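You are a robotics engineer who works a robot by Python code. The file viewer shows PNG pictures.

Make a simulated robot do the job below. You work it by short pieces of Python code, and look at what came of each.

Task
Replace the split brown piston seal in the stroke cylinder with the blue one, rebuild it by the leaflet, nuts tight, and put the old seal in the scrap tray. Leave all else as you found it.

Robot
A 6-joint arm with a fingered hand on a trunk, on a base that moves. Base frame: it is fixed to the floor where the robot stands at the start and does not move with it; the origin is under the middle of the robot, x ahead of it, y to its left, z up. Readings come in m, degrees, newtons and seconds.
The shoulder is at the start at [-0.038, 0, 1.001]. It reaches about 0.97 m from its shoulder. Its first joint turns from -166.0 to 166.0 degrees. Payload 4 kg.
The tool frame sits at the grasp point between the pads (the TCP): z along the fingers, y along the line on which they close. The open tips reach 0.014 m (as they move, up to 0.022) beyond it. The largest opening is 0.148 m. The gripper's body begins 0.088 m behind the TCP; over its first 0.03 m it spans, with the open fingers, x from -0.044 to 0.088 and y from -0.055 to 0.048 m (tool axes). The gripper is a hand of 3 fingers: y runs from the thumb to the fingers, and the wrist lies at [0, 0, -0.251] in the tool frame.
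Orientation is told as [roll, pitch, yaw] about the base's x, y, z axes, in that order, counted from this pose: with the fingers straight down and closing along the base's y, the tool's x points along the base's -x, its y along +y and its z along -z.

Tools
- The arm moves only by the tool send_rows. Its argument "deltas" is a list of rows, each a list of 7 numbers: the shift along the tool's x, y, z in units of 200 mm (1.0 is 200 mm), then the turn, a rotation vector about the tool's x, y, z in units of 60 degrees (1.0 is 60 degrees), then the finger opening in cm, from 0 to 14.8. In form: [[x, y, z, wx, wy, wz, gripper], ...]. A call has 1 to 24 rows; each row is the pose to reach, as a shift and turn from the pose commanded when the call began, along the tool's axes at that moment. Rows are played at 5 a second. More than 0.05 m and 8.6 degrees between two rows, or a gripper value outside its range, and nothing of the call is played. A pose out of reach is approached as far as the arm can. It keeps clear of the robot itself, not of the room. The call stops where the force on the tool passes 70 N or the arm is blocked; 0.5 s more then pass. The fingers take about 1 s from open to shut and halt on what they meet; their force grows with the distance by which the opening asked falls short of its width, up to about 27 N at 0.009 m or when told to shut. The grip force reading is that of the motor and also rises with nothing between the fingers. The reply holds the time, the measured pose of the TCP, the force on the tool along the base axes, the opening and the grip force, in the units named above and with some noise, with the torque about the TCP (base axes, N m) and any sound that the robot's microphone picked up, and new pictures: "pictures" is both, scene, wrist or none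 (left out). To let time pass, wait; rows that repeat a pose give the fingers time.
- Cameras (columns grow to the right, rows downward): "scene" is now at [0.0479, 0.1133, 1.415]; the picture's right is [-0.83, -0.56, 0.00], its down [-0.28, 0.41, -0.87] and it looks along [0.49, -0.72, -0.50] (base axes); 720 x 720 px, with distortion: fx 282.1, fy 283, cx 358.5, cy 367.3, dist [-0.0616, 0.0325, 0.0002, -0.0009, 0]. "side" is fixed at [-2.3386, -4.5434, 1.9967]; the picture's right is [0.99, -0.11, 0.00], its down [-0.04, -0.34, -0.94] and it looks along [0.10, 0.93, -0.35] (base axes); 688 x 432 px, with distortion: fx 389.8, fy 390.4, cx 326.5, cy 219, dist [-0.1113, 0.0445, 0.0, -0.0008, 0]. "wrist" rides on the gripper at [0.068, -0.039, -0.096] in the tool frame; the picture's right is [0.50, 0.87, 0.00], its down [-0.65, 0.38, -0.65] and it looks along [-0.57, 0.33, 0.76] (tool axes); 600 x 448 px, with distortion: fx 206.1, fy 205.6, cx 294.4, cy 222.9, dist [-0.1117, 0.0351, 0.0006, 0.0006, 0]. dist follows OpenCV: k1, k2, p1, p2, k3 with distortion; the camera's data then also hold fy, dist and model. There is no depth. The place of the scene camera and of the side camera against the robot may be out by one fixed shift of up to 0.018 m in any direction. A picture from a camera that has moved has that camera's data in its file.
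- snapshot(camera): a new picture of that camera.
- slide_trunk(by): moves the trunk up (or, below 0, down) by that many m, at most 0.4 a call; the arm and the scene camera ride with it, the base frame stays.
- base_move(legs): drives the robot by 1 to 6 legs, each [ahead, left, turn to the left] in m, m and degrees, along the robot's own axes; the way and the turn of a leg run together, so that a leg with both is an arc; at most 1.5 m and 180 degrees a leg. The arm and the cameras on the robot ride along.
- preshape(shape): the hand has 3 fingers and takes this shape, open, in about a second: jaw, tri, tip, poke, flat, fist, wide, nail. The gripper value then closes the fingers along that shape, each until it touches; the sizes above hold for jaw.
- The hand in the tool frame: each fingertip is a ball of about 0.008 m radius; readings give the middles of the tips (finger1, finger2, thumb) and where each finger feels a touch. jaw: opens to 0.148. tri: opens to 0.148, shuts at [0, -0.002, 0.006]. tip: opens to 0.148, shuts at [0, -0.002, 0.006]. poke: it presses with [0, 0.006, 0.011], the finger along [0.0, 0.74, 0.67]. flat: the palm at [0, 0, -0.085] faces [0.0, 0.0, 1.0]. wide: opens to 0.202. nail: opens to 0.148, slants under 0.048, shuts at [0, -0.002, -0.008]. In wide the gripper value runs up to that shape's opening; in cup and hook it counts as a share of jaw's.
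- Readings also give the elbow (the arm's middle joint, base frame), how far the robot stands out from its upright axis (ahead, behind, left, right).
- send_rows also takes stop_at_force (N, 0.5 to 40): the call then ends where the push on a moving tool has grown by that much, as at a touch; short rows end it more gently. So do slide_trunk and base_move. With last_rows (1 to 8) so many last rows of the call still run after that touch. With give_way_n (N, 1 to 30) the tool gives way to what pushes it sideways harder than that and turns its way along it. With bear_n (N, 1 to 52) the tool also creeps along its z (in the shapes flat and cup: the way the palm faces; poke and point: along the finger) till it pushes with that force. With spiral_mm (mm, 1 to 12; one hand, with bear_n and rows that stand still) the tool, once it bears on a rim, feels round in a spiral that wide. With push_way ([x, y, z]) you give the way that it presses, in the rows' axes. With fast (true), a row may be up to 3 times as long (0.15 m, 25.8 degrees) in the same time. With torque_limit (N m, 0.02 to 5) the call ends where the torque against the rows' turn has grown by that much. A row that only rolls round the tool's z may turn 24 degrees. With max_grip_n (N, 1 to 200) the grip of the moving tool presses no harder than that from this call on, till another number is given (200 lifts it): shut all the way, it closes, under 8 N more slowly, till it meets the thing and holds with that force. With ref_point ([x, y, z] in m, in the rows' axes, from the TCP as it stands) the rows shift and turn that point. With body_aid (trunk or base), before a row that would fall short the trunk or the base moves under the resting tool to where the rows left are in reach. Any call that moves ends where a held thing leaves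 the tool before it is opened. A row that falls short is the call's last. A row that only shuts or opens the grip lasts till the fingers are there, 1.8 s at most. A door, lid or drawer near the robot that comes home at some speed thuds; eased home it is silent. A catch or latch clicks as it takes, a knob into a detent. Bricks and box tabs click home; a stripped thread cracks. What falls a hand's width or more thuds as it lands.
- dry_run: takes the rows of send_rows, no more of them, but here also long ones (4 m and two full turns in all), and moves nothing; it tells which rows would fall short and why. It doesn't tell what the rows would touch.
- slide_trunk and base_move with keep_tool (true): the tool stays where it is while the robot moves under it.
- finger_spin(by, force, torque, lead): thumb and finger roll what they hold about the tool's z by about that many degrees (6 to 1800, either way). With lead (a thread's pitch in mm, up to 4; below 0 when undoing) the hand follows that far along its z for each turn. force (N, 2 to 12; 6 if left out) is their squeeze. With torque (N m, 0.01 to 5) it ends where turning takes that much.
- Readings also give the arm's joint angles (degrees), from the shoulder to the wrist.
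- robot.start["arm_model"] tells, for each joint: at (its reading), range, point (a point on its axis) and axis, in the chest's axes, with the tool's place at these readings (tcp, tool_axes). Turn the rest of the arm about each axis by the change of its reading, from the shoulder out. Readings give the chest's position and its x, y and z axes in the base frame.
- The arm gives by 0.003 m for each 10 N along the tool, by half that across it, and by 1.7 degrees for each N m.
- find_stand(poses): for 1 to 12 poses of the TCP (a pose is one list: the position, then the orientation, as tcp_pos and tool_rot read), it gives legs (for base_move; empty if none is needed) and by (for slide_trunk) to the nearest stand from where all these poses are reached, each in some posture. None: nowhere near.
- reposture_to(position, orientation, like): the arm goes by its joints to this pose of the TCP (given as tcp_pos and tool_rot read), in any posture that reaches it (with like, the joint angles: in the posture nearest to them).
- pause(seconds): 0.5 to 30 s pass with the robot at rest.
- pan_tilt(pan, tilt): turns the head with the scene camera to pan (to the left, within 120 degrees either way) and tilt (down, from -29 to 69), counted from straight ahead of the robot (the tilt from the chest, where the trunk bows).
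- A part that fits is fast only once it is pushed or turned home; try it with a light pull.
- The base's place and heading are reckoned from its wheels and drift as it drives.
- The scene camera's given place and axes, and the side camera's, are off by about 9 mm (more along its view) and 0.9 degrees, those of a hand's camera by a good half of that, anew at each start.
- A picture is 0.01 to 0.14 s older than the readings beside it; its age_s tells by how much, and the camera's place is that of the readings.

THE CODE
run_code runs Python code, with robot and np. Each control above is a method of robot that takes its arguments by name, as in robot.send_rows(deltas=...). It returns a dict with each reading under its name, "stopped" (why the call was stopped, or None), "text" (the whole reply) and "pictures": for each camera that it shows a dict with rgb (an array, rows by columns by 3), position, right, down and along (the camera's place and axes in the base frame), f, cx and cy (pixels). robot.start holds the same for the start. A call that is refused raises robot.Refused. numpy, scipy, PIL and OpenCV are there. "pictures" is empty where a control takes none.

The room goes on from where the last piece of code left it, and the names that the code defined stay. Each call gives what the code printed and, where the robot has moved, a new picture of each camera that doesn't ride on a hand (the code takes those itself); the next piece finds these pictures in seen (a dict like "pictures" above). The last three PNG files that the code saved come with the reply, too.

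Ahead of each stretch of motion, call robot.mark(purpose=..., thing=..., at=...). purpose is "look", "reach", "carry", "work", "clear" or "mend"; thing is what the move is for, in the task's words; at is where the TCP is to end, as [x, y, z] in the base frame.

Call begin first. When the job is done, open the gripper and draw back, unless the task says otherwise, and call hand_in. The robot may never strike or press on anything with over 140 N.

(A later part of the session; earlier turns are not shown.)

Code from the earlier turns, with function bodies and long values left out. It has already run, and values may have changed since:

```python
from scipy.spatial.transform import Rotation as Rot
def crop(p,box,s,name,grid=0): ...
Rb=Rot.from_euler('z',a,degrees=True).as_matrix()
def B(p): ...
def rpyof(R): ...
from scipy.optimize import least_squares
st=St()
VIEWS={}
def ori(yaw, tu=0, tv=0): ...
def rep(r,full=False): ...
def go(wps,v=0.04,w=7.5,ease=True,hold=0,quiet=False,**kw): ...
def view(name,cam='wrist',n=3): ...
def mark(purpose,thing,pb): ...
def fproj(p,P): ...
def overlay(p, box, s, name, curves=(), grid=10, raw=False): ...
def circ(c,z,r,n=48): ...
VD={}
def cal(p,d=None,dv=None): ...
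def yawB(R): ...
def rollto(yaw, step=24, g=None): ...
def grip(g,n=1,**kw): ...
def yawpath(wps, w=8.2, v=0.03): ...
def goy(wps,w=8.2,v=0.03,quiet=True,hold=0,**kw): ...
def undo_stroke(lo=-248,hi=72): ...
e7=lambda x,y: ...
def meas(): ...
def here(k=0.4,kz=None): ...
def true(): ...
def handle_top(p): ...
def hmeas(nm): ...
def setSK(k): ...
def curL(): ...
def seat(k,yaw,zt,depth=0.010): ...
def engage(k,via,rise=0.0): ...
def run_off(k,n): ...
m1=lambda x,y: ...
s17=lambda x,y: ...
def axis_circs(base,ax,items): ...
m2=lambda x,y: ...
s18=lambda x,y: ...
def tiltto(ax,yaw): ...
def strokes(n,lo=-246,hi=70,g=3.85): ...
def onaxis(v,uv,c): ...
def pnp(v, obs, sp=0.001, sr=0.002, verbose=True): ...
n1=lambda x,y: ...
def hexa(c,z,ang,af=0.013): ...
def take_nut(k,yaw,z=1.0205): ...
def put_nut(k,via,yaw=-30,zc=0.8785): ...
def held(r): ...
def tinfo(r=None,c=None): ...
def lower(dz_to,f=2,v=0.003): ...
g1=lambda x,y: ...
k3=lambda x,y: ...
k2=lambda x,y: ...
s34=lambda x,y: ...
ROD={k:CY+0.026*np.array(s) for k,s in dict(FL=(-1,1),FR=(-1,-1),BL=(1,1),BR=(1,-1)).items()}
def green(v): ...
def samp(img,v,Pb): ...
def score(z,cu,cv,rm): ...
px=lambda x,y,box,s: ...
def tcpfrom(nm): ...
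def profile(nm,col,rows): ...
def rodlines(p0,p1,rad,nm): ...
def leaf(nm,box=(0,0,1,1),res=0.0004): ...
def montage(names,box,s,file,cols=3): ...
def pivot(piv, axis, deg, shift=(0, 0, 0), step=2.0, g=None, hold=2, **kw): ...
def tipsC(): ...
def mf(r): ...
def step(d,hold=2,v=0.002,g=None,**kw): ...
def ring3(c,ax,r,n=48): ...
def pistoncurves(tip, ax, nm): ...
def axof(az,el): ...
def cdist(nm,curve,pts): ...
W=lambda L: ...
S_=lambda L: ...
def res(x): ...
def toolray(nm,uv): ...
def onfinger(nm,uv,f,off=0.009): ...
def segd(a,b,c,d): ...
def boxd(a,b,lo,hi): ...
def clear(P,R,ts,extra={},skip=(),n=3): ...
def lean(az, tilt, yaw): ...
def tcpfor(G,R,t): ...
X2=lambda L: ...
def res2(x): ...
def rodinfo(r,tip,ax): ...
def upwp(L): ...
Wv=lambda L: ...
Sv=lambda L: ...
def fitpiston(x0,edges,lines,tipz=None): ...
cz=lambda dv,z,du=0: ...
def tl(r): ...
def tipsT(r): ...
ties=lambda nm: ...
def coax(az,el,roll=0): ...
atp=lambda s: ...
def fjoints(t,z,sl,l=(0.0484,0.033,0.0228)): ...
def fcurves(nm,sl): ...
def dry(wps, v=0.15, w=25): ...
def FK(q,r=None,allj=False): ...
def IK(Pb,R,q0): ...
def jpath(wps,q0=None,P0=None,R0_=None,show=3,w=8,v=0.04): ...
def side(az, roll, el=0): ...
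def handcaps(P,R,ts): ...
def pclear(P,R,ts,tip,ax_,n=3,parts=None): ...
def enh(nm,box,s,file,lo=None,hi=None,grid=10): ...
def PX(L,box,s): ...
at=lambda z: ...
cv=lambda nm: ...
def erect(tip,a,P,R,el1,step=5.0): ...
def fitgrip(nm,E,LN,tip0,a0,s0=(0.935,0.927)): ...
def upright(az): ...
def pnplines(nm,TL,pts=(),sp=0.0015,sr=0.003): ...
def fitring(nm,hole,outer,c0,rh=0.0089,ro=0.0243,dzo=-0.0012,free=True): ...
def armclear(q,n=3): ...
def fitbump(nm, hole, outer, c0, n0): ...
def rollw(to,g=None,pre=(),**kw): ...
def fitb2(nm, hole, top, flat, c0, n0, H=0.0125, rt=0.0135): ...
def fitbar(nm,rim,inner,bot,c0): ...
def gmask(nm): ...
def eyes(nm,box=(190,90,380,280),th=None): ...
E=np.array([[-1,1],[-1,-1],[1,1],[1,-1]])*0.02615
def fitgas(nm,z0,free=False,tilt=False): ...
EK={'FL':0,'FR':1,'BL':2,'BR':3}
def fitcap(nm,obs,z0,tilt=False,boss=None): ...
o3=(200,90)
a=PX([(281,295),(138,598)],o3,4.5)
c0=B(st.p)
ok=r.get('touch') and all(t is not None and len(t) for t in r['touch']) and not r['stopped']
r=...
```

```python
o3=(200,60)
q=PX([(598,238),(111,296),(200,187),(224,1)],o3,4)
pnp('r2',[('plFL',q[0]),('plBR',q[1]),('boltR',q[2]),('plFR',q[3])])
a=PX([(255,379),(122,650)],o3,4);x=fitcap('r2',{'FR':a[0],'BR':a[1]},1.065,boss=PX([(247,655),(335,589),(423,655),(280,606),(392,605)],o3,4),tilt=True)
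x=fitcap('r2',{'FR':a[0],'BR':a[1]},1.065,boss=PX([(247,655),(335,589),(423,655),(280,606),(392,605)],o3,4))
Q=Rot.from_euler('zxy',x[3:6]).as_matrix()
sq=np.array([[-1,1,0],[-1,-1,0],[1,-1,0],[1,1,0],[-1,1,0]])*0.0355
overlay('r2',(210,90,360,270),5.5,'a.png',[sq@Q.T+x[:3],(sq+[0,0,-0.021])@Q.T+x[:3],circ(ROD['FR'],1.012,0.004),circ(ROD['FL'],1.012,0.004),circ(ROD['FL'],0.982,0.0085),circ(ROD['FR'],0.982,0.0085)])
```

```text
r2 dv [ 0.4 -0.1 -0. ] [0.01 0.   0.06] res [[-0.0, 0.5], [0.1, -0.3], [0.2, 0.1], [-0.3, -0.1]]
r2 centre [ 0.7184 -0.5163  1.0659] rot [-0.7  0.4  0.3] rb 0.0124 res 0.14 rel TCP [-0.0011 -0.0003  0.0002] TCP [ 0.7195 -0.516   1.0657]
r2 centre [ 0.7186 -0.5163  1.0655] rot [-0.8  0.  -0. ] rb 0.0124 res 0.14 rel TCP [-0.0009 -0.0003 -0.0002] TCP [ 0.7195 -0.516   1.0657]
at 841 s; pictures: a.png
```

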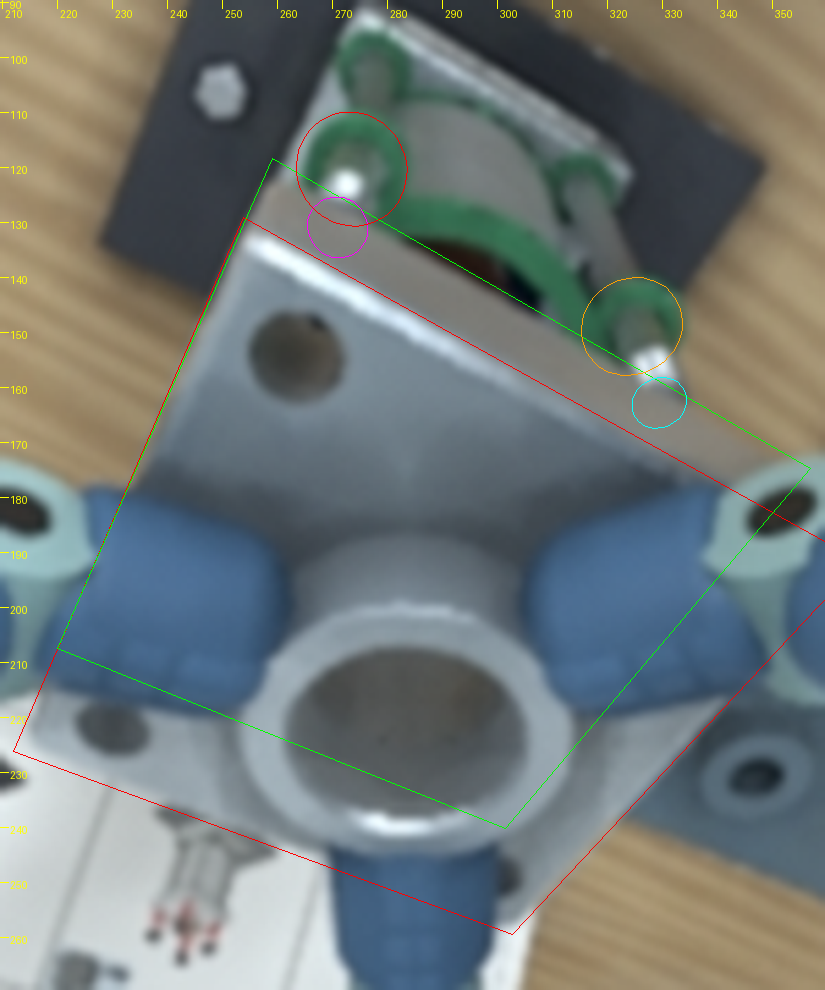

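```python
c0=B(st.p);xy=[c0[0]+0.0025,c0[1]+0.0015]
r=go([([*xy,1.061],ori(0.05)),([*xy,1.039],None)],v=0.005,ease=False,stop_at_force=3,quiet=True);rep(r);true()
view('r3');crop(VIEWS['r3'],(200,60,400,290),4,'a.png',10)
```

```text
t 842.4 tcpB [ 0.7216 -0.5136  1.0364] rotB [ 0.3  0.1 -0.2] F_B [-0.2 -0.1 -3. ] T_B [ 0.03  0.03 -0.03] w 0.0283 ff 15.8 stop None
   | touch: [[0.014, 0.0079, -0.008], [-0.0142, 0.0069, -0.0079], [0.0004, -0.0176, -0.0075]]
   | joints allow a turn about the tool's z of: [260.0, -80.0]
   meas [ 0.7229 -0.5137  1.0375] [ 0.31  0.15 -0.15] cmd [ 0.724  -0.5117  1.039 ]
at 842 s; pictures: scene, side, a.png
```

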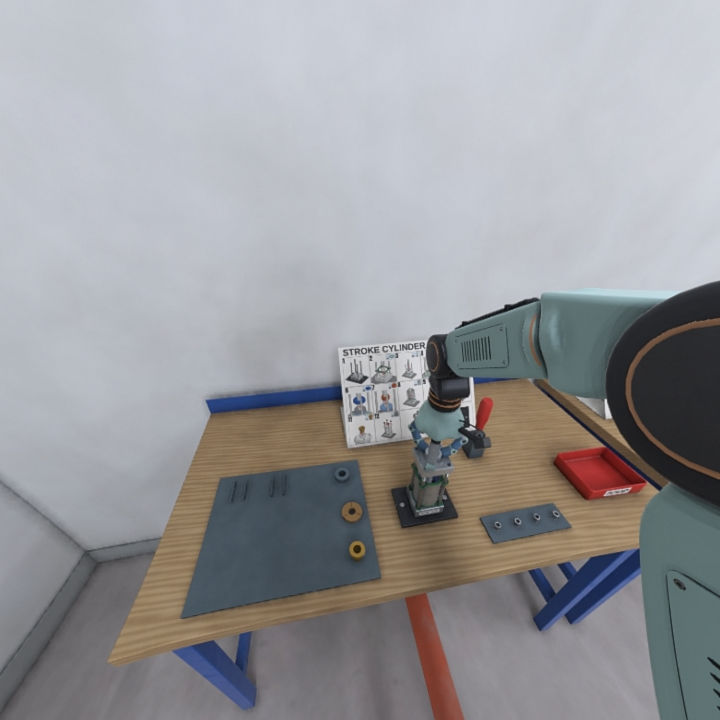

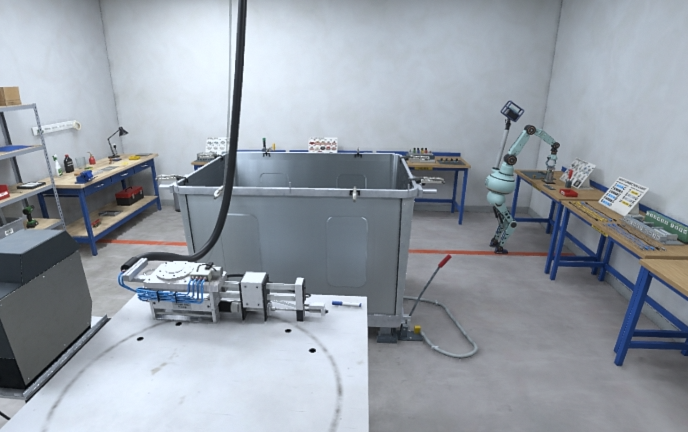

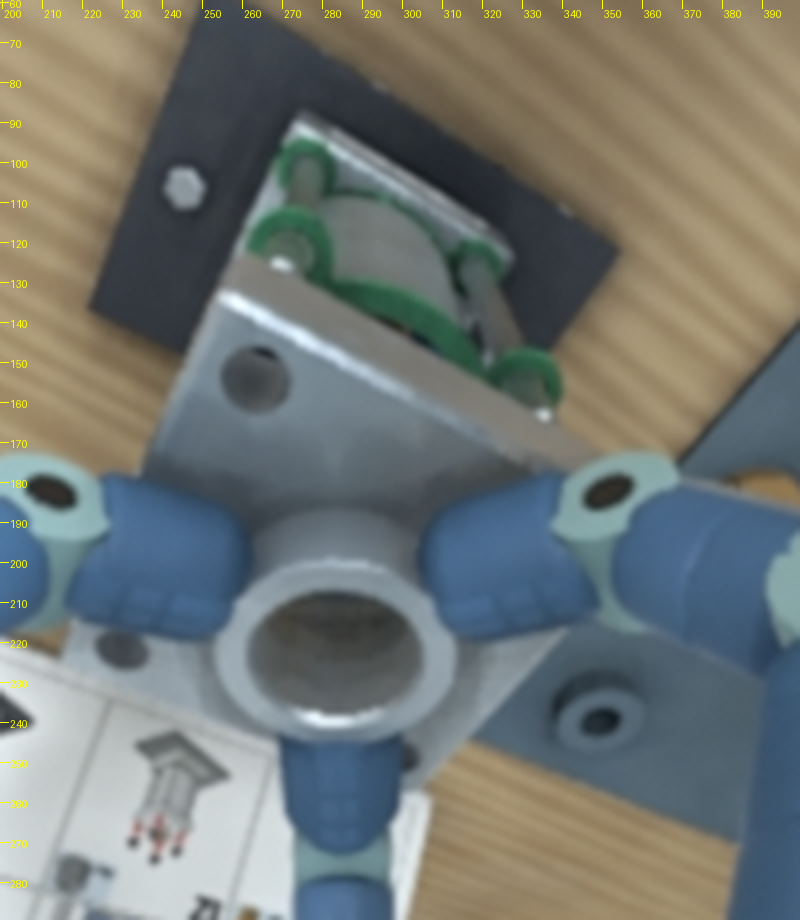

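```python
q=PX([(622,251),(88,307),(184,188)],o3,4)
pnp('r3',[('plFL',q[0]),('plBR',q[1]),('boltR',q[2])])
x=fitcap('r3',{'FR':a[0],'BR':a[1]},1.037,boss=PX([(247,655),(335,589),(423,655),(280,606),(392,605)],o3,4))
overlay('r3',(230,80,350,180),7,'a.png',[circ(ROD['FL'],0.982,0.008),circ(ROD['FR'],0.982,0.008),circ(ROD['FL'],0.8985,0.008),circ(ROD['FR'],0.8985,0.008)]+list(rodlines(np.array([*ROD['FL'],0.9]),np.array([*ROD['FL'],1.012]),0.004,'r3'))+list(rodlines(np.array([*ROD['FR'],0.9]),np.array([*ROD['FR'],1.012]),0.004,'r3')))
```

```text
r3 dv [-0.3 -0.3  0.6] [ 0.   -0.03  0.  ] res [[-0.2, -0.0], [-0.1, -0.2], [0.2, 0.2]]
r3 centre [ 0.7227 -0.5138  1.0371] rot [-0.3 -0.   0. ] rb 0.0124 res 0.13 rel TCP [-0.0008 -0.0002 -0.0001] TCP [ 0.7235 -0.5136  1.0372]
at 842 s; pictures: a.png
```

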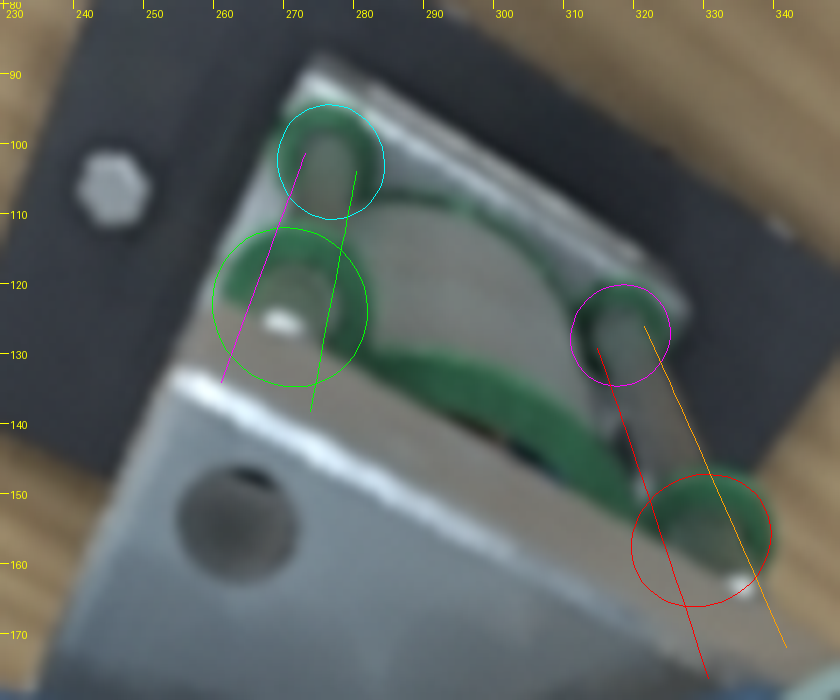

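```python
c0=B(st.p);xy=[c0[0]-0.001,c0[1]-0.0005]
r=go([([*xy,1.037],ori(0.2)),([*xy,1.020],None)],v=0.002,ease=False,stop_at_force=3,quiet=True);rep(r);true()
if not r['stopped']:
    r=go([([*xy,1.000],None)],v=0.002,ease=False,stop_at_force=5,quiet=True);rep(r,True);true()
view('r4');crop(VIEWS['r4'],(200,60,400,290),4,'a.png',10)
```

```text
t 844.2 tcpB [ 0.7217 -0.513   1.0308] rotB [ 0.3  0.1 -0.2] F_B [-0.1 -0.9 -2. ] T_B [ 0.03  0.02 -0.03] w 0.0283 ff 16.1 stop stopped in row 6: the force on the tool changed by as much as was asked; the commanded pose now lies on the row's line, as far along as the tool got
   | touch: [[0.0145, 0.0078, -0.0079], [-0.0145, 0.009, -0.0082], [-0.0011, -0.0178, -0.0074]]
   | joints allow a turn about the tool's z of: [260.0, -80.0]
   | stopped in row 6: the force on the tool changed by as much as was asked; the commanded pose now lies on the row's line, as far along as the tool got
   meas [ 0.7229 -0.5133  1.0308] [ 0.26  0.1  -0.16] cmd [ 0.723  -0.5122  1.0308]
at 844 s; pictures: scene, side, a.png
```

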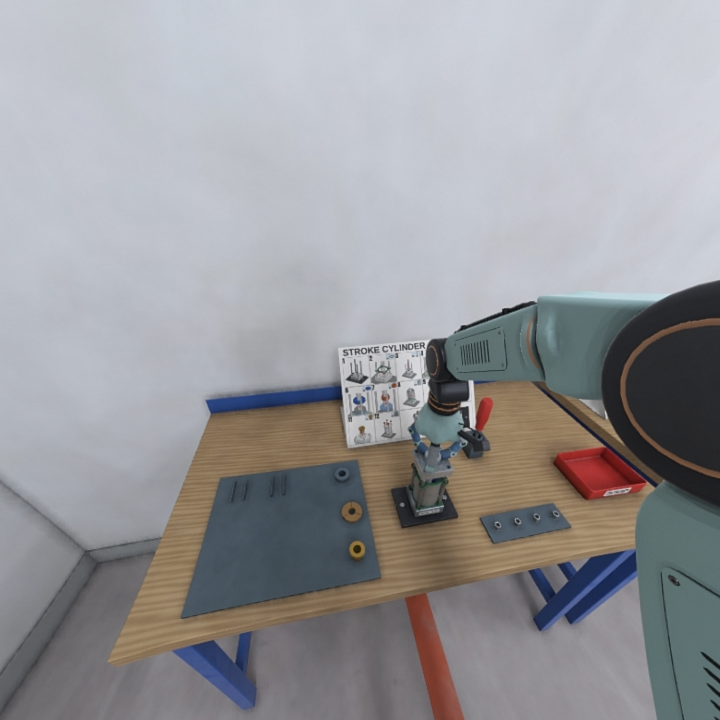

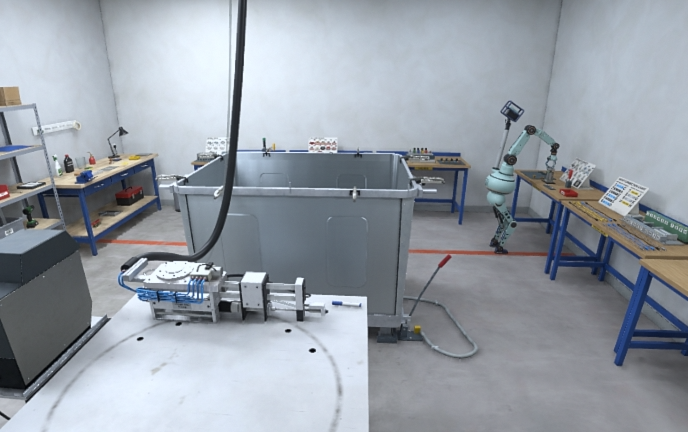

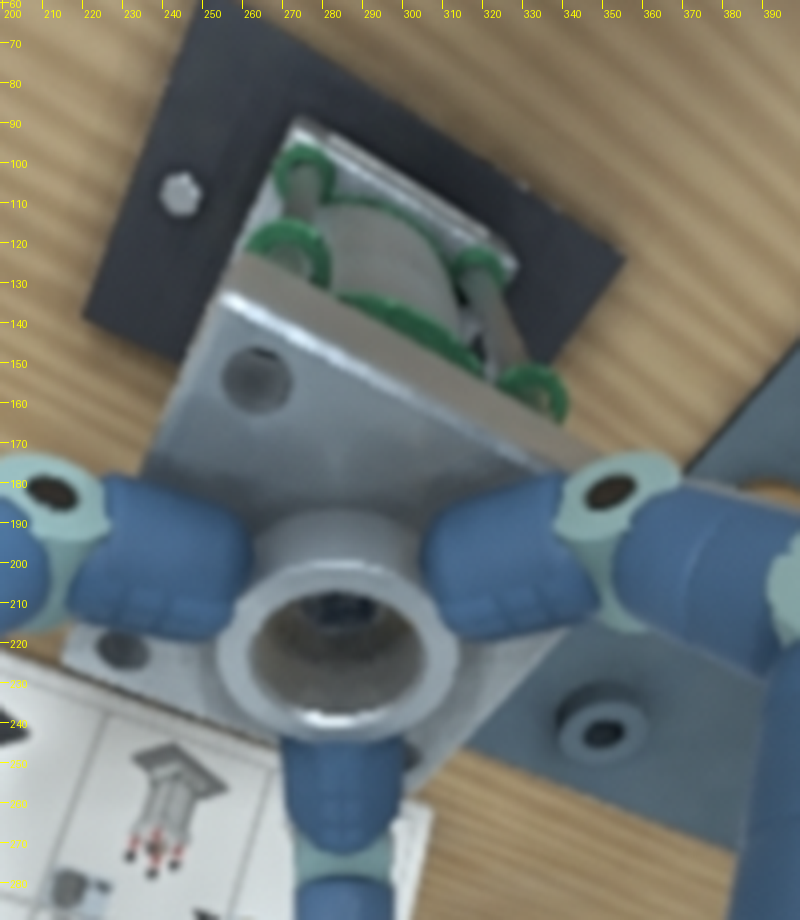

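```python
q=PX([(627,260),(81,317),(181,195)],o3,4)
pnp('r4',[('plFL',q[0]),('plBR',q[1]),('boltR',q[2])])
a=PX([(257,381),(123,651)],o3,4)
x=fitcap('r4',{'FR':a[0],'BR':a[1]},1.031,boss=PX([(249,655),(337,590),(425,655),(282,607),(394,606)],o3,4))
for n in ['K1','K2']: print(n,tcpfrom(n),n in VD)
overlay('r4',(230,80,350,180),7,'a.png',[circ(ROD['FL'],0.982,0.008),circ(ROD['FR'],0.982,0.008),circ(ROD['FL'],0.8985,0.008),circ(ROD['FR'],0.8985,0.008)]+list(rodlines(np.array([*ROD['FL'],0.9]),np.array([*ROD['FL'],1.012]),0.004,'r4'))+list(rodlines(np.array([*ROD['FR'],0.9]),np.array([*ROD['FR'],1.012]),0.004,'r4')))
```

```text
r4 dv [-0.2 -0.6  0.1] [ 0.03 -0.   -0.01] res [[-0.0, -0.1], [0.1, -0.4], [-0.2, 0.4]]
r4 centre [ 0.7219 -0.5135  1.0296] rot [-0.3 -0.   0. ] rb 0.0124 res 0.12 rel TCP [-0.0009  0.      0.0001] TCP [ 0.7228 -0.5135  1.0295]
K1 (array([ 0.7216, -0.5127,  1.0489]), array([0.0881, 0.0169, 0.0002])) False
K2 (array([ 0.7224, -0.5131,  1.0056]), array([ 0.1462, -0.2441,  0.0794])) False
at 844 s; pictures: a.png
```

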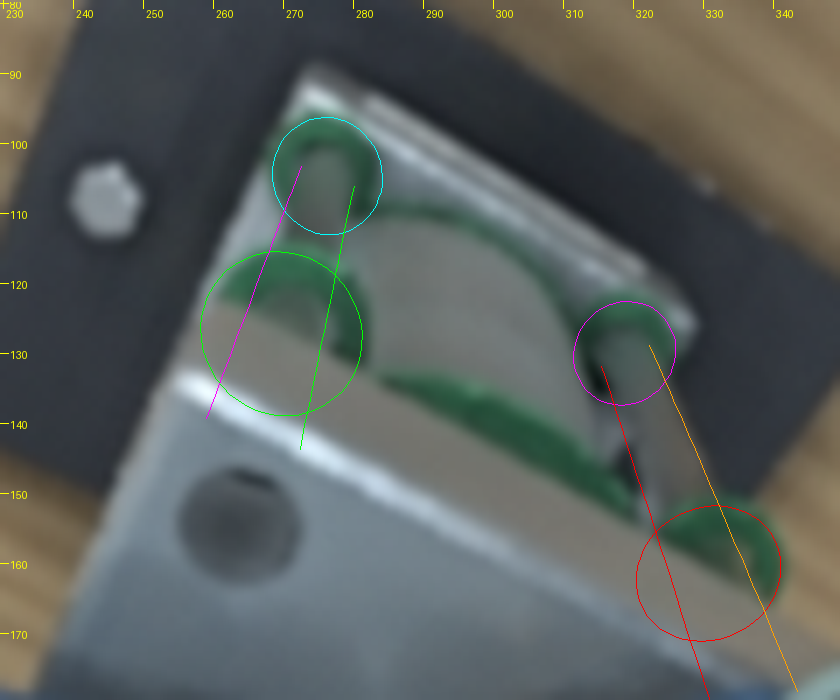

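```python
c0=B(st.p);xy=[c0[0]-0.0005,c0[1]-0.0016]
r=go([([*xy,1.0305],None),([*xy,1.020],None)],v=0.0016,ease=False,stop_at_force=4,quiet=True);rep(r);true()
if not r['stopped']:
    r=go([([*xy,0.999],None)],v=0.0025,ease=False,stop_at_force=5,quiet=True);rep(r,True);true()
view('r5');crop(VIEWS['r5'],(200,60,400,290),4,'a.png',10)
```

```text
t 846.1 tcpB [ 0.7216 -0.5136  1.0193] rotB [ 0.3 -0.  -0.2] F_B [ 0.5 -0.  -2.4] T_B [-0.02 -0.    0.  ] w 0.0282 ff 15.9 stop None
   | touch: [[0.013, 0.0088, -0.0083], [-0.0147, 0.0082, -0.0081], [-0.0003, -0.0173, -0.0079]]
   | joints allow a turn about the tool's z of: [260.0, -80.0]
   meas [ 0.7232 -0.5143  1.0202] [ 0.3   0.05 -0.1 ] cmd [ 0.7225 -0.5138  1.02  ]
t 848.4 tcpB [ 0.7213 -0.5149  1.0033] rotB [ 0.4  0.  -0.1] F_B [-0.6 -0.8 -2.1] T_B [ 0.05 -0.    0.  ] w 0.0283 ff 15.5 stop stopped in row 9: the force on the tool changed by as much as was asked; the commanded pose now lies on the row's line, as far along as the tool got
   | fingertips: [[0.0195, 0.0108, -0.0083], [-0.0185, 0.0097, -0.0083], [0.0004, -0.0221, -0.0096]]
   | touch: [[0.0156, 0.011, -0.0078], [-0.0148, 0.0084, -0.0075], [-0.0004, -0.0173, -0.0079]]
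   | joint angles: [1.4, 14.9, 0.0, 105.5, 0.8, 51.5, -92.2]
   | joints allow a turn about the tool's z of: [260.0, -80.0]
   | stopped in row 9: the force on the tool changed by as much as was asked; the commanded pose now lies on the row's line, as far along as the tool got
   meas [ 0.7215 -0.5152  1.0044] [ 0.42  0.03 -0.07] cmd [ 0.7225 -0.5138  1.0033]
at 848 s; pictures: scene, side, a.png
```

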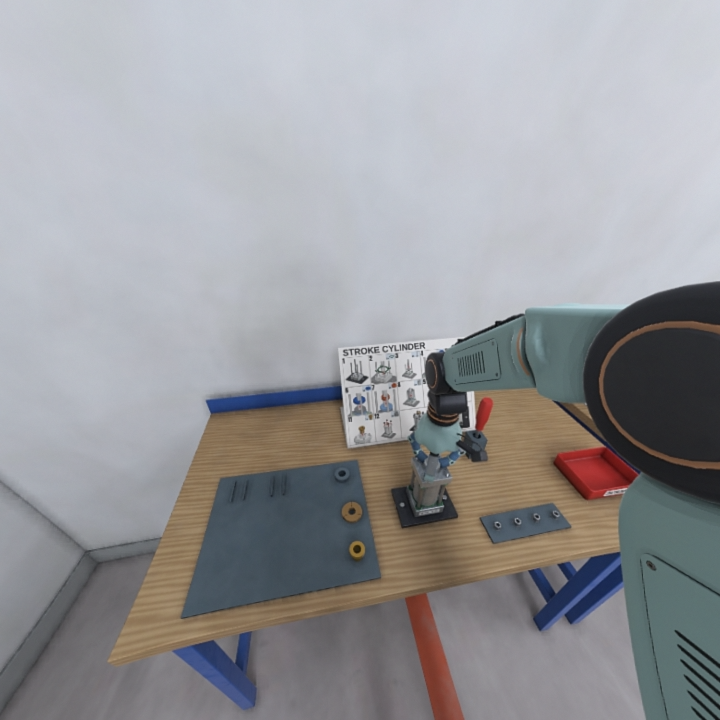

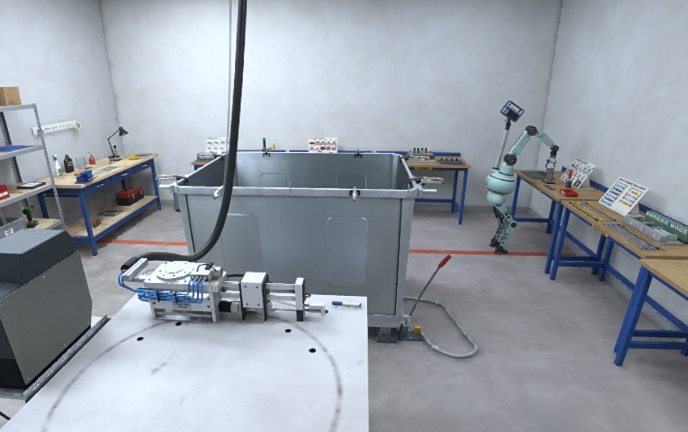

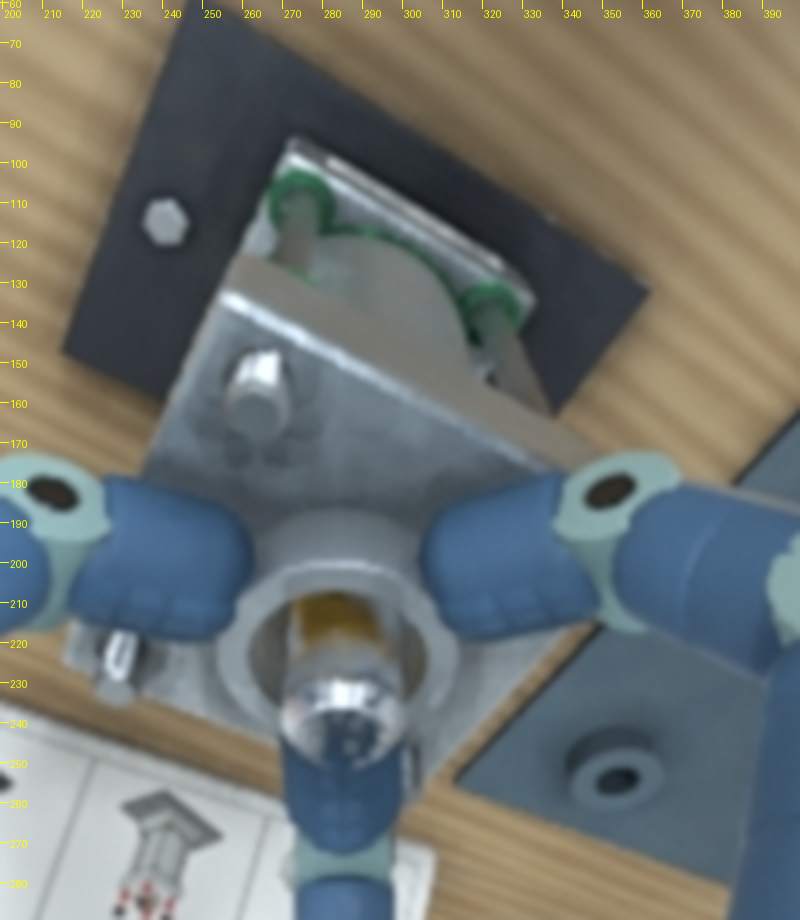

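```python
q=PX([(651,291),(60,351),(166,222),(256,413),(116,689)],o3,4)
pnp('r5',[('plFL',q[0]),('plBR',q[1]),('boltR',q[2]),([*ROD['FR'],1.012],q[3]),([*ROD['BR'],1.012],q[4])])
x=fitcap('r5',{'FR':a[0],'BR':a[1]},1.003,boss=PX([(249,655),(337,590),(425,655),(282,607),(394,606)],o3,4))
montage(['K2','r5'],(200,80,380,270),3.8,'a.png',2)
montage(['B7','B8','B9','B10','B11','B12'],(200,110,380,290),2.6,'b.png',3)
for n in ['B7','B8','B9','B10','B11','B12']: print(n,VIEWS[n]['state']['time_s'],B(VIEWS[n]['tcp']),rpyof(Rb.T@VIEWS[n]['Rt']).round(0),VIEWS[n]['state']['shape'],VIEWS[n]['state']['fingertips'],VIEWS[n]['state'].get('touch'))
```

```text
r5 dv [-0.9  0.8  1.3] [ 0.19  0.04 -0.02] res [[-0.1, -0.3], [0.2, -0.6], [0.0, 0.1], [-0.3, 0.3], [0.3, -0.0]]
r5 centre [ 0.7213 -0.5151  1.0038] rot [-0.3 -0.   0. ] rb 0.0124 res 0.12 rel TCP [-0.0007  0.0001 -0.0001] TCP [ 0.722  -0.5152  1.0039]
B7 426.1 [ 0.7214 -0.5122  1.0505] [  0.   0. -15.] nail [[0.0215, 0.0127, -0.0099], [-0.0214, 0.0115, -0.0101], [-0.0003, -0.0295, -0.0084]] None
B8 428.9 [ 0.7214 -0.5116  1.0134] [ 0.  0. -0.] nail [[0.0181, 0.0106, -0.0074], [-0.0176, 0.0094, -0.0081], [0.0, -0.0233, -0.0078]] [[0.0142, 0.0068, -0.0038], [-0.0127, 0.0071, -0.0033], [-0.0011, -0.0181, -0.0045]]
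B9 430.1 [ 0.7188 -0.5119  1.0276] [ 0.  0. -0.] nail [[0.0184, 0.0099, -0.0079], [-0.0176, 0.0094, -0.0081], [0.0, -0.0233, -0.0078]] [[0.0136, 0.0076, -0.0026], [-0.0138, 0.0061, -0.003], [0.0018, -0.0177, -0.0024]]
B10 435.9 [ 0.7195 -0.5126  1.03  ] [ 0.  0. -0.] nail [[0.0173, 0.0091, -0.0087], [-0.0165, 0.0093, -0.0082], [0.0002, -0.0226, -0.0096]] [[0.0129, 0.0044, -0.0045], [-0.0156, 0.0049, -0.0026], [-0.0015, -0.0164, -0.0078]]
B11 438.8 [ 0.6272 -0.3297  0.9232] [  0.   0. -20.] nail [[0.0175, 0.0099, -0.0081], [-0.0172, 0.0109, -0.008], [0.0002, -0.0226, -0.0096]] [[0.0132, 0.0053, -0.0023], [-0.0151, 0.0055, -0.0029], [-0.0008, -0.0164, -0.0073]]
B12 442.3 [ 0.628  -0.3303  0.8876] [  0.   0. -20.] nail [[0.0259, 0.0153, -0.0077], [-0.0247, 0.0153, -0.0081], [0.0004, -0.0301, -0.0083]] None
at 848 s; pictures: a.png, b.png
```

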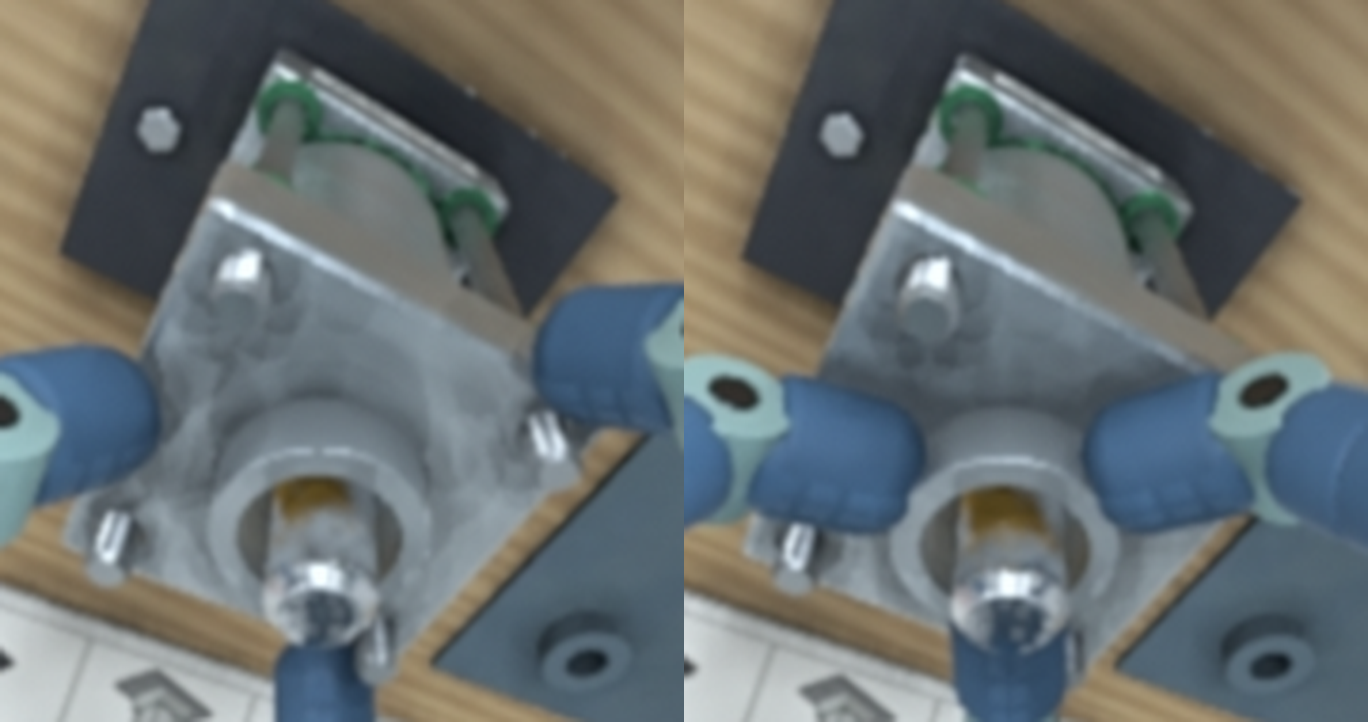

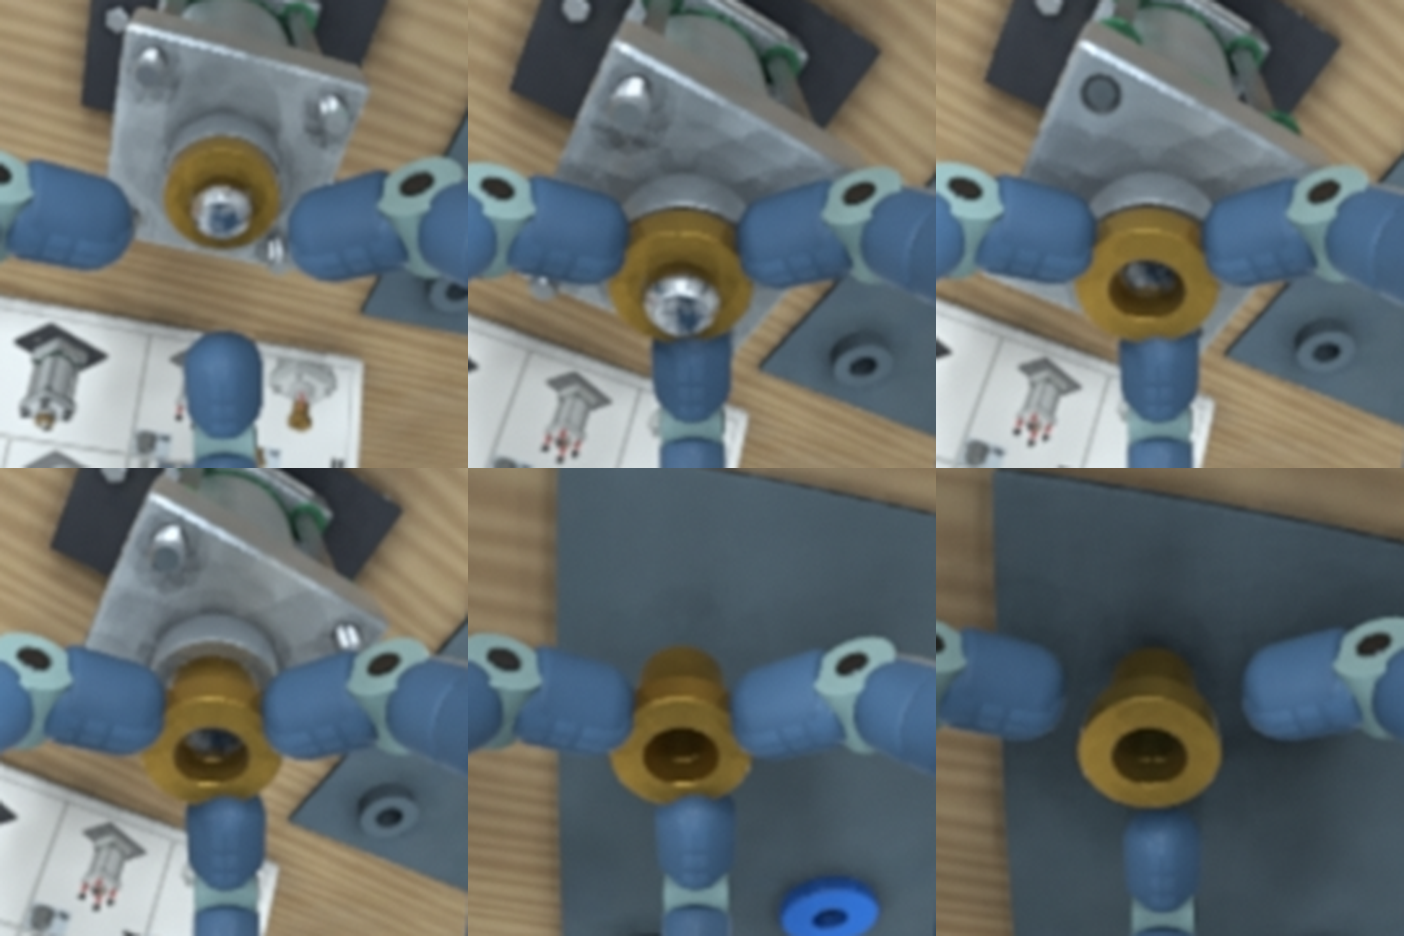

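```python
c0=B(st.p);mark('clear','cap',[c0[0],c0[1],1.05])
r=grip(3.7);print(r.get('touch'),r['width'])
r=go([([c0[0],c0[1],1.048],None,4.0)],v=0.02,quiet=True);rep(r);view('r6')
mark('reach','brass bush',[0.6285,-0.331,0.8882])
r=go([([0.695,-0.455,1.055],ori(0),4.4),([0.636,-0.345,0.97],None,4.4),([0.6278,-0.3312,0.918],None,4.4)],v=0.035,quiet=True);rep(r,True);true()
view('r7');crop(VIEWS['r7'],(230,130,350,250),7,'a.png',10);montage(['K1','r6'],(200,80,380,270),3.8,'b.png',2)
```

```text
[[0.0272, 0.023, -0.0067], None, None] 0.036
t 851.0 tcpB [ 0.7211 -0.5138  1.0482] rotB [ 0.3  0.1 -0.2] F_B [ 0.8 -0.4 -1. ] T_B [-0.    0.02  0.01] w 0.0393 ff 0.1 stop None
   | joints allow a turn about the tool's z of: [260.0, -80.0]
t 853.2 tcpB [ 0.6242 -0.3316  0.9172] rotB [ 0.3  0.2 -0.2] F_B [ 0.3 -0.  -0.8] T_B [-0.03  0.01  0.  ] w 0.0425 ff 0.1 stop None
   | fingertips: [[0.026, 0.0156, -0.0078], [-0.0266, 0.0151, -0.0093], [0.0003, -0.0291, -0.0086]]
   | joint angles: [-25.2, 17.5, 0.0, 121.4, -5.8, 33.6, -60.5]
   | joints allow a turn about the tool's z of: [230.0, -110.0]
   meas [ 0.6254 -0.3324  0.918 ] [ 0.25  0.15 -0.13] cmd [ 0.6278 -0.3312  0.918 ]
at 853 s; pictures: scene, side, a.png, b.png
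```

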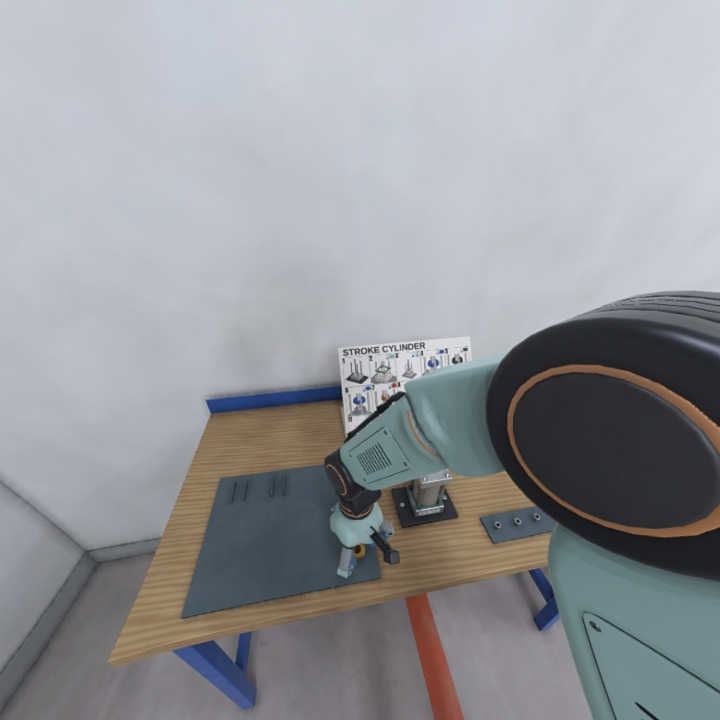

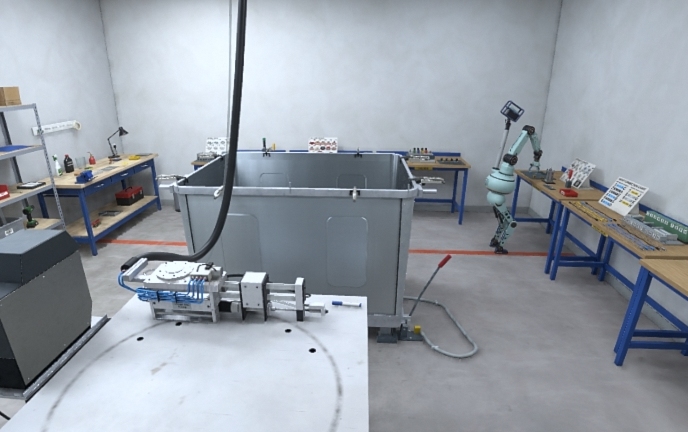

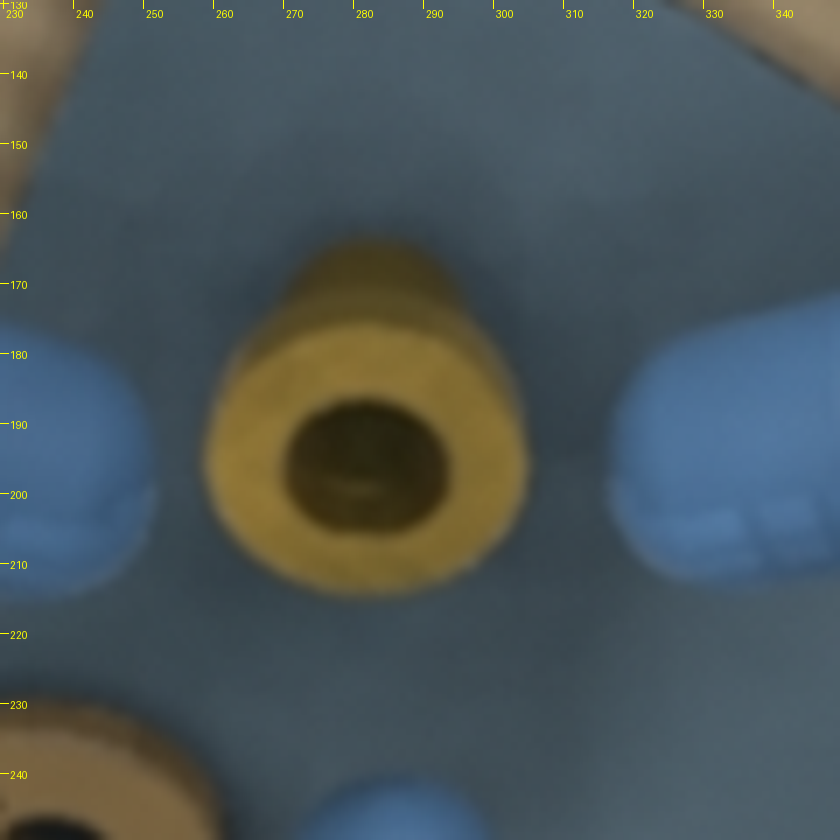

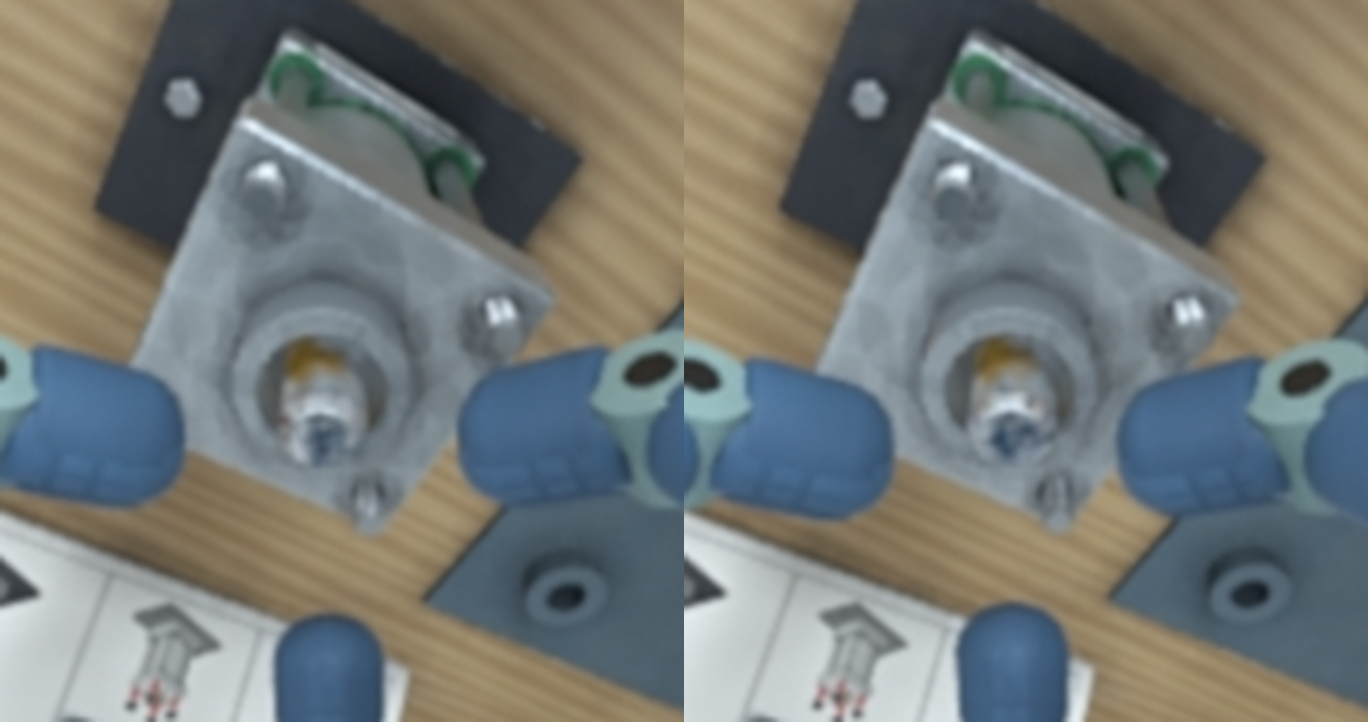

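```python
def fitbush(nm,hole,outer,z0,bot=None,tilt=False):
    P=tcpfrom(nm)[0]
    def f(x):
        a=np.array([x[3],x[4],1.]);a/=np.linalg.norm(a)
        o=[cdist(nm,ring3(x[:3],a,x[5],90),hole),cdist(nm,ring3(x[:3],a,0.0162,90),outer)]
        if bot is not None: o.append(cdist(nm,ring3(x[:3]-a*0.0305,a,0.0115,90),bot))
        return np.r_[np.concatenate(o),(x[2]-z0)/0.002,x[3:5]/(0.1 if tilt else 0.001),(x[5]-0.0086)/0.0005]
    s=least_squares(f,[P[0],P[1],z0,1e-3,1e-3,0.0086],x_scale=[.001]*3+[.01]*2+[.001],loss='soft_l1')
    print(nm,'top',s.x[:3],'tilt',np.degrees(s.x[3:5]).round(1),'rh',s.x[5].round(4),'res',np.abs(s.fun).mean().round(2),'rel',s.x[:3]-P,'TCP',P);return s.x
o4=(230,130)
x=fitbush('r7',PX([(282,468),(365,396),(452,468),(365,537),(305,418),(425,418)],o4,7),PX([(203,465),(365,322),(530,465),(365,599),(255,560),(480,560)],o4,7),0.8965,bot=PX([(372,237),(310,258),(435,258)],o4,7))
```

```text
r7 top [ 0.6287 -0.3331  0.8979] tilt [-0.  0.] rh 0.0085 res 0.22 rel [ 0.0033 -0.0002 -0.02  ] TCP [ 0.6254 -0.3329  0.9179]
at 853 s; pictures: none, as the robot has not moved
```

```python
c0=B(st.p);xy=[c0[0]+0.0022,c0[1]]
r=go([([*xy,0.905],None,4.4),([*xy,0.888],None,4.2)],v=0.01,quiet=True);true()
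r=grip(0,max_grip_n=8);rep(r,True);true()
ok=r.get('touch') and all(t is not None and len(t) for t in r['touch'])
if r['finger_force']<6: r=grip(0);rep(r,True)
view('r8')
if ok:
    mark('carry','brass bush',[0.7215,-0.5144,1.017])
    r=go([([*xy,0.905],None,0)],v=0.007,ease=False,quiet=True);rep(r,True)
view('r9');montage(['B11','r8','r9'],(230,150,340,260),4.3,'a.png',3)
```

```text
meas [ 0.6293 -0.3311  0.8894] [ 0.27  0.18 -0.14] cmd [ 0.63   -0.3312  0.888 ]
t 855.8 tcpB [ 0.6286 -0.3301  0.8887] rotB [ 0.3  0.2 -0.2] F_B [ 0.5  0.7 -0.5] T_B [0.01 0.   0.03] w 0.0281 ff 8.0 stop None
   | mean force: [0.11, 0.1, 0.23]
   | fingertips: [[0.0178, 0.0103, -0.0086], [-0.0174, 0.0097, -0.0088], [-0.0001, -0.0227, -0.0091]]
   | touch: [[0.0127, 0.0077, -0.0083], [-0.0113, 0.0077, -0.0086], [0.001, -0.0156, -0.0078]]
   | joint angles: [-24.7, 21.4, 0.0, 121.2, -6.3, 29.9, -60.3]
   | joints allow a turn about the tool's z of: [230.0, -110.0]
   meas [ 0.6294 -0.3311  0.8897] [ 0.27  0.16 -0.14] cmd [ 0.63   -0.3312  0.888 ]
t 856.7 tcpB [ 0.6294 -0.3303  0.9072] rotB [ 0.3  0.1 -0.2] F_B [ 0.7  0.  -0.5] T_B [ 0.   -0.01  0.01] w 0.0281 ff 8.3 stop None
   | fingertips: [[0.0175, 0.011, -0.0096], [-0.0174, 0.0097, -0.0088], [-0.0001, -0.0227, -0.0091]]
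   | touch: [[0.0131, 0.0071, -0.0081], [-0.0122, 0.0084, -0.0079], [0.0007, -0.0168, -0.0074]]
   | joint angles: [-24.9, 19.3, 0.0, 120.7, -5.9, 32.4, -60.7]
   | joints allow a turn about the tool's z of: [230.0, -110.0]
at 857 s; pictures: scene, side, a.png
```

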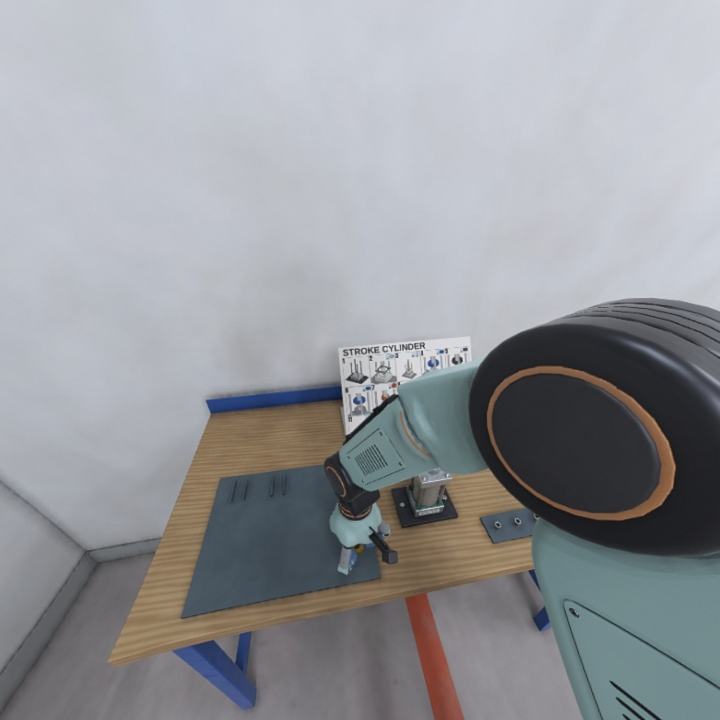

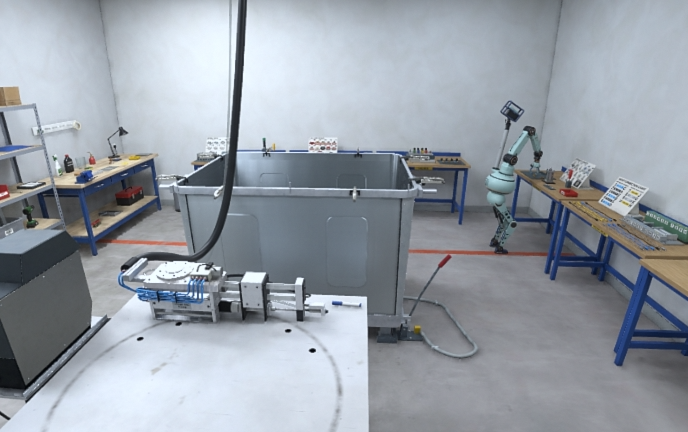

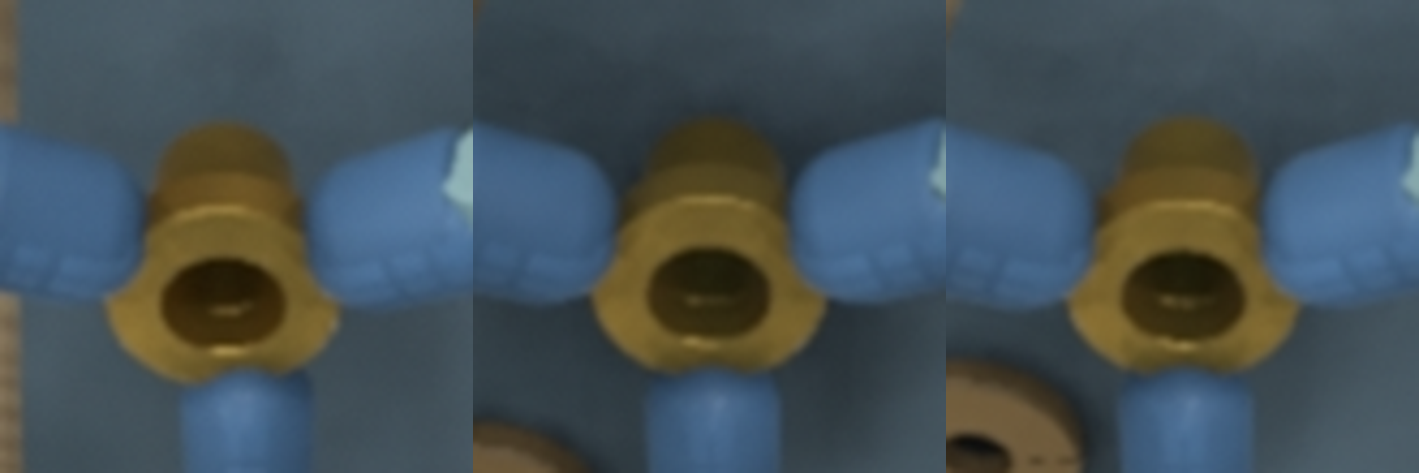

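```python
r=go([([0.635,-0.345,0.98],None),([0.68,-0.43,1.07],None),([0.7205,-0.509,1.074],None),([0.7225,-0.5128,1.061],None)],v=0.03,quiet=True,hold=1);rep(r,True);true()
view('r10');crop(VIEWS['r10'],(200,60,400,290),4,'a.png',10);crop(VIEWS['r10'],(240,160,330,250),10,'b.png',10)
```

```text
t 859.5 tcpB [ 0.7211 -0.5127  1.0601] rotB [ 0.5  0.2 -0.1] F_B [ 0.1 -0.5 -0.5] T_B [0.01 0.   0.02] w 0.0274 ff 8.1 stop None
   | fingertips: [[0.0187, 0.0102, -0.0095], [-0.0171, 0.0102, -0.0095], [-0.0001, -0.0227, -0.0091]]
   | touch: [[0.0128, 0.008, -0.0086], [-0.0118, 0.0077, -0.0065], [0.0007, -0.0159, -0.0066]]
   | joint angles: [1.3, 10.9, 0.0, 101.0, 0.7, 59.9, -91.9]
   | joints allow a turn about the tool's z of: [260.0, -80.0]
   meas [ 0.7232 -0.5136  1.0613] [ 0.43  0.21 -0.08] cmd [ 0.7225 -0.5128  1.061 ]
at 860 s; pictures: scene, side, a.png, b.png
```

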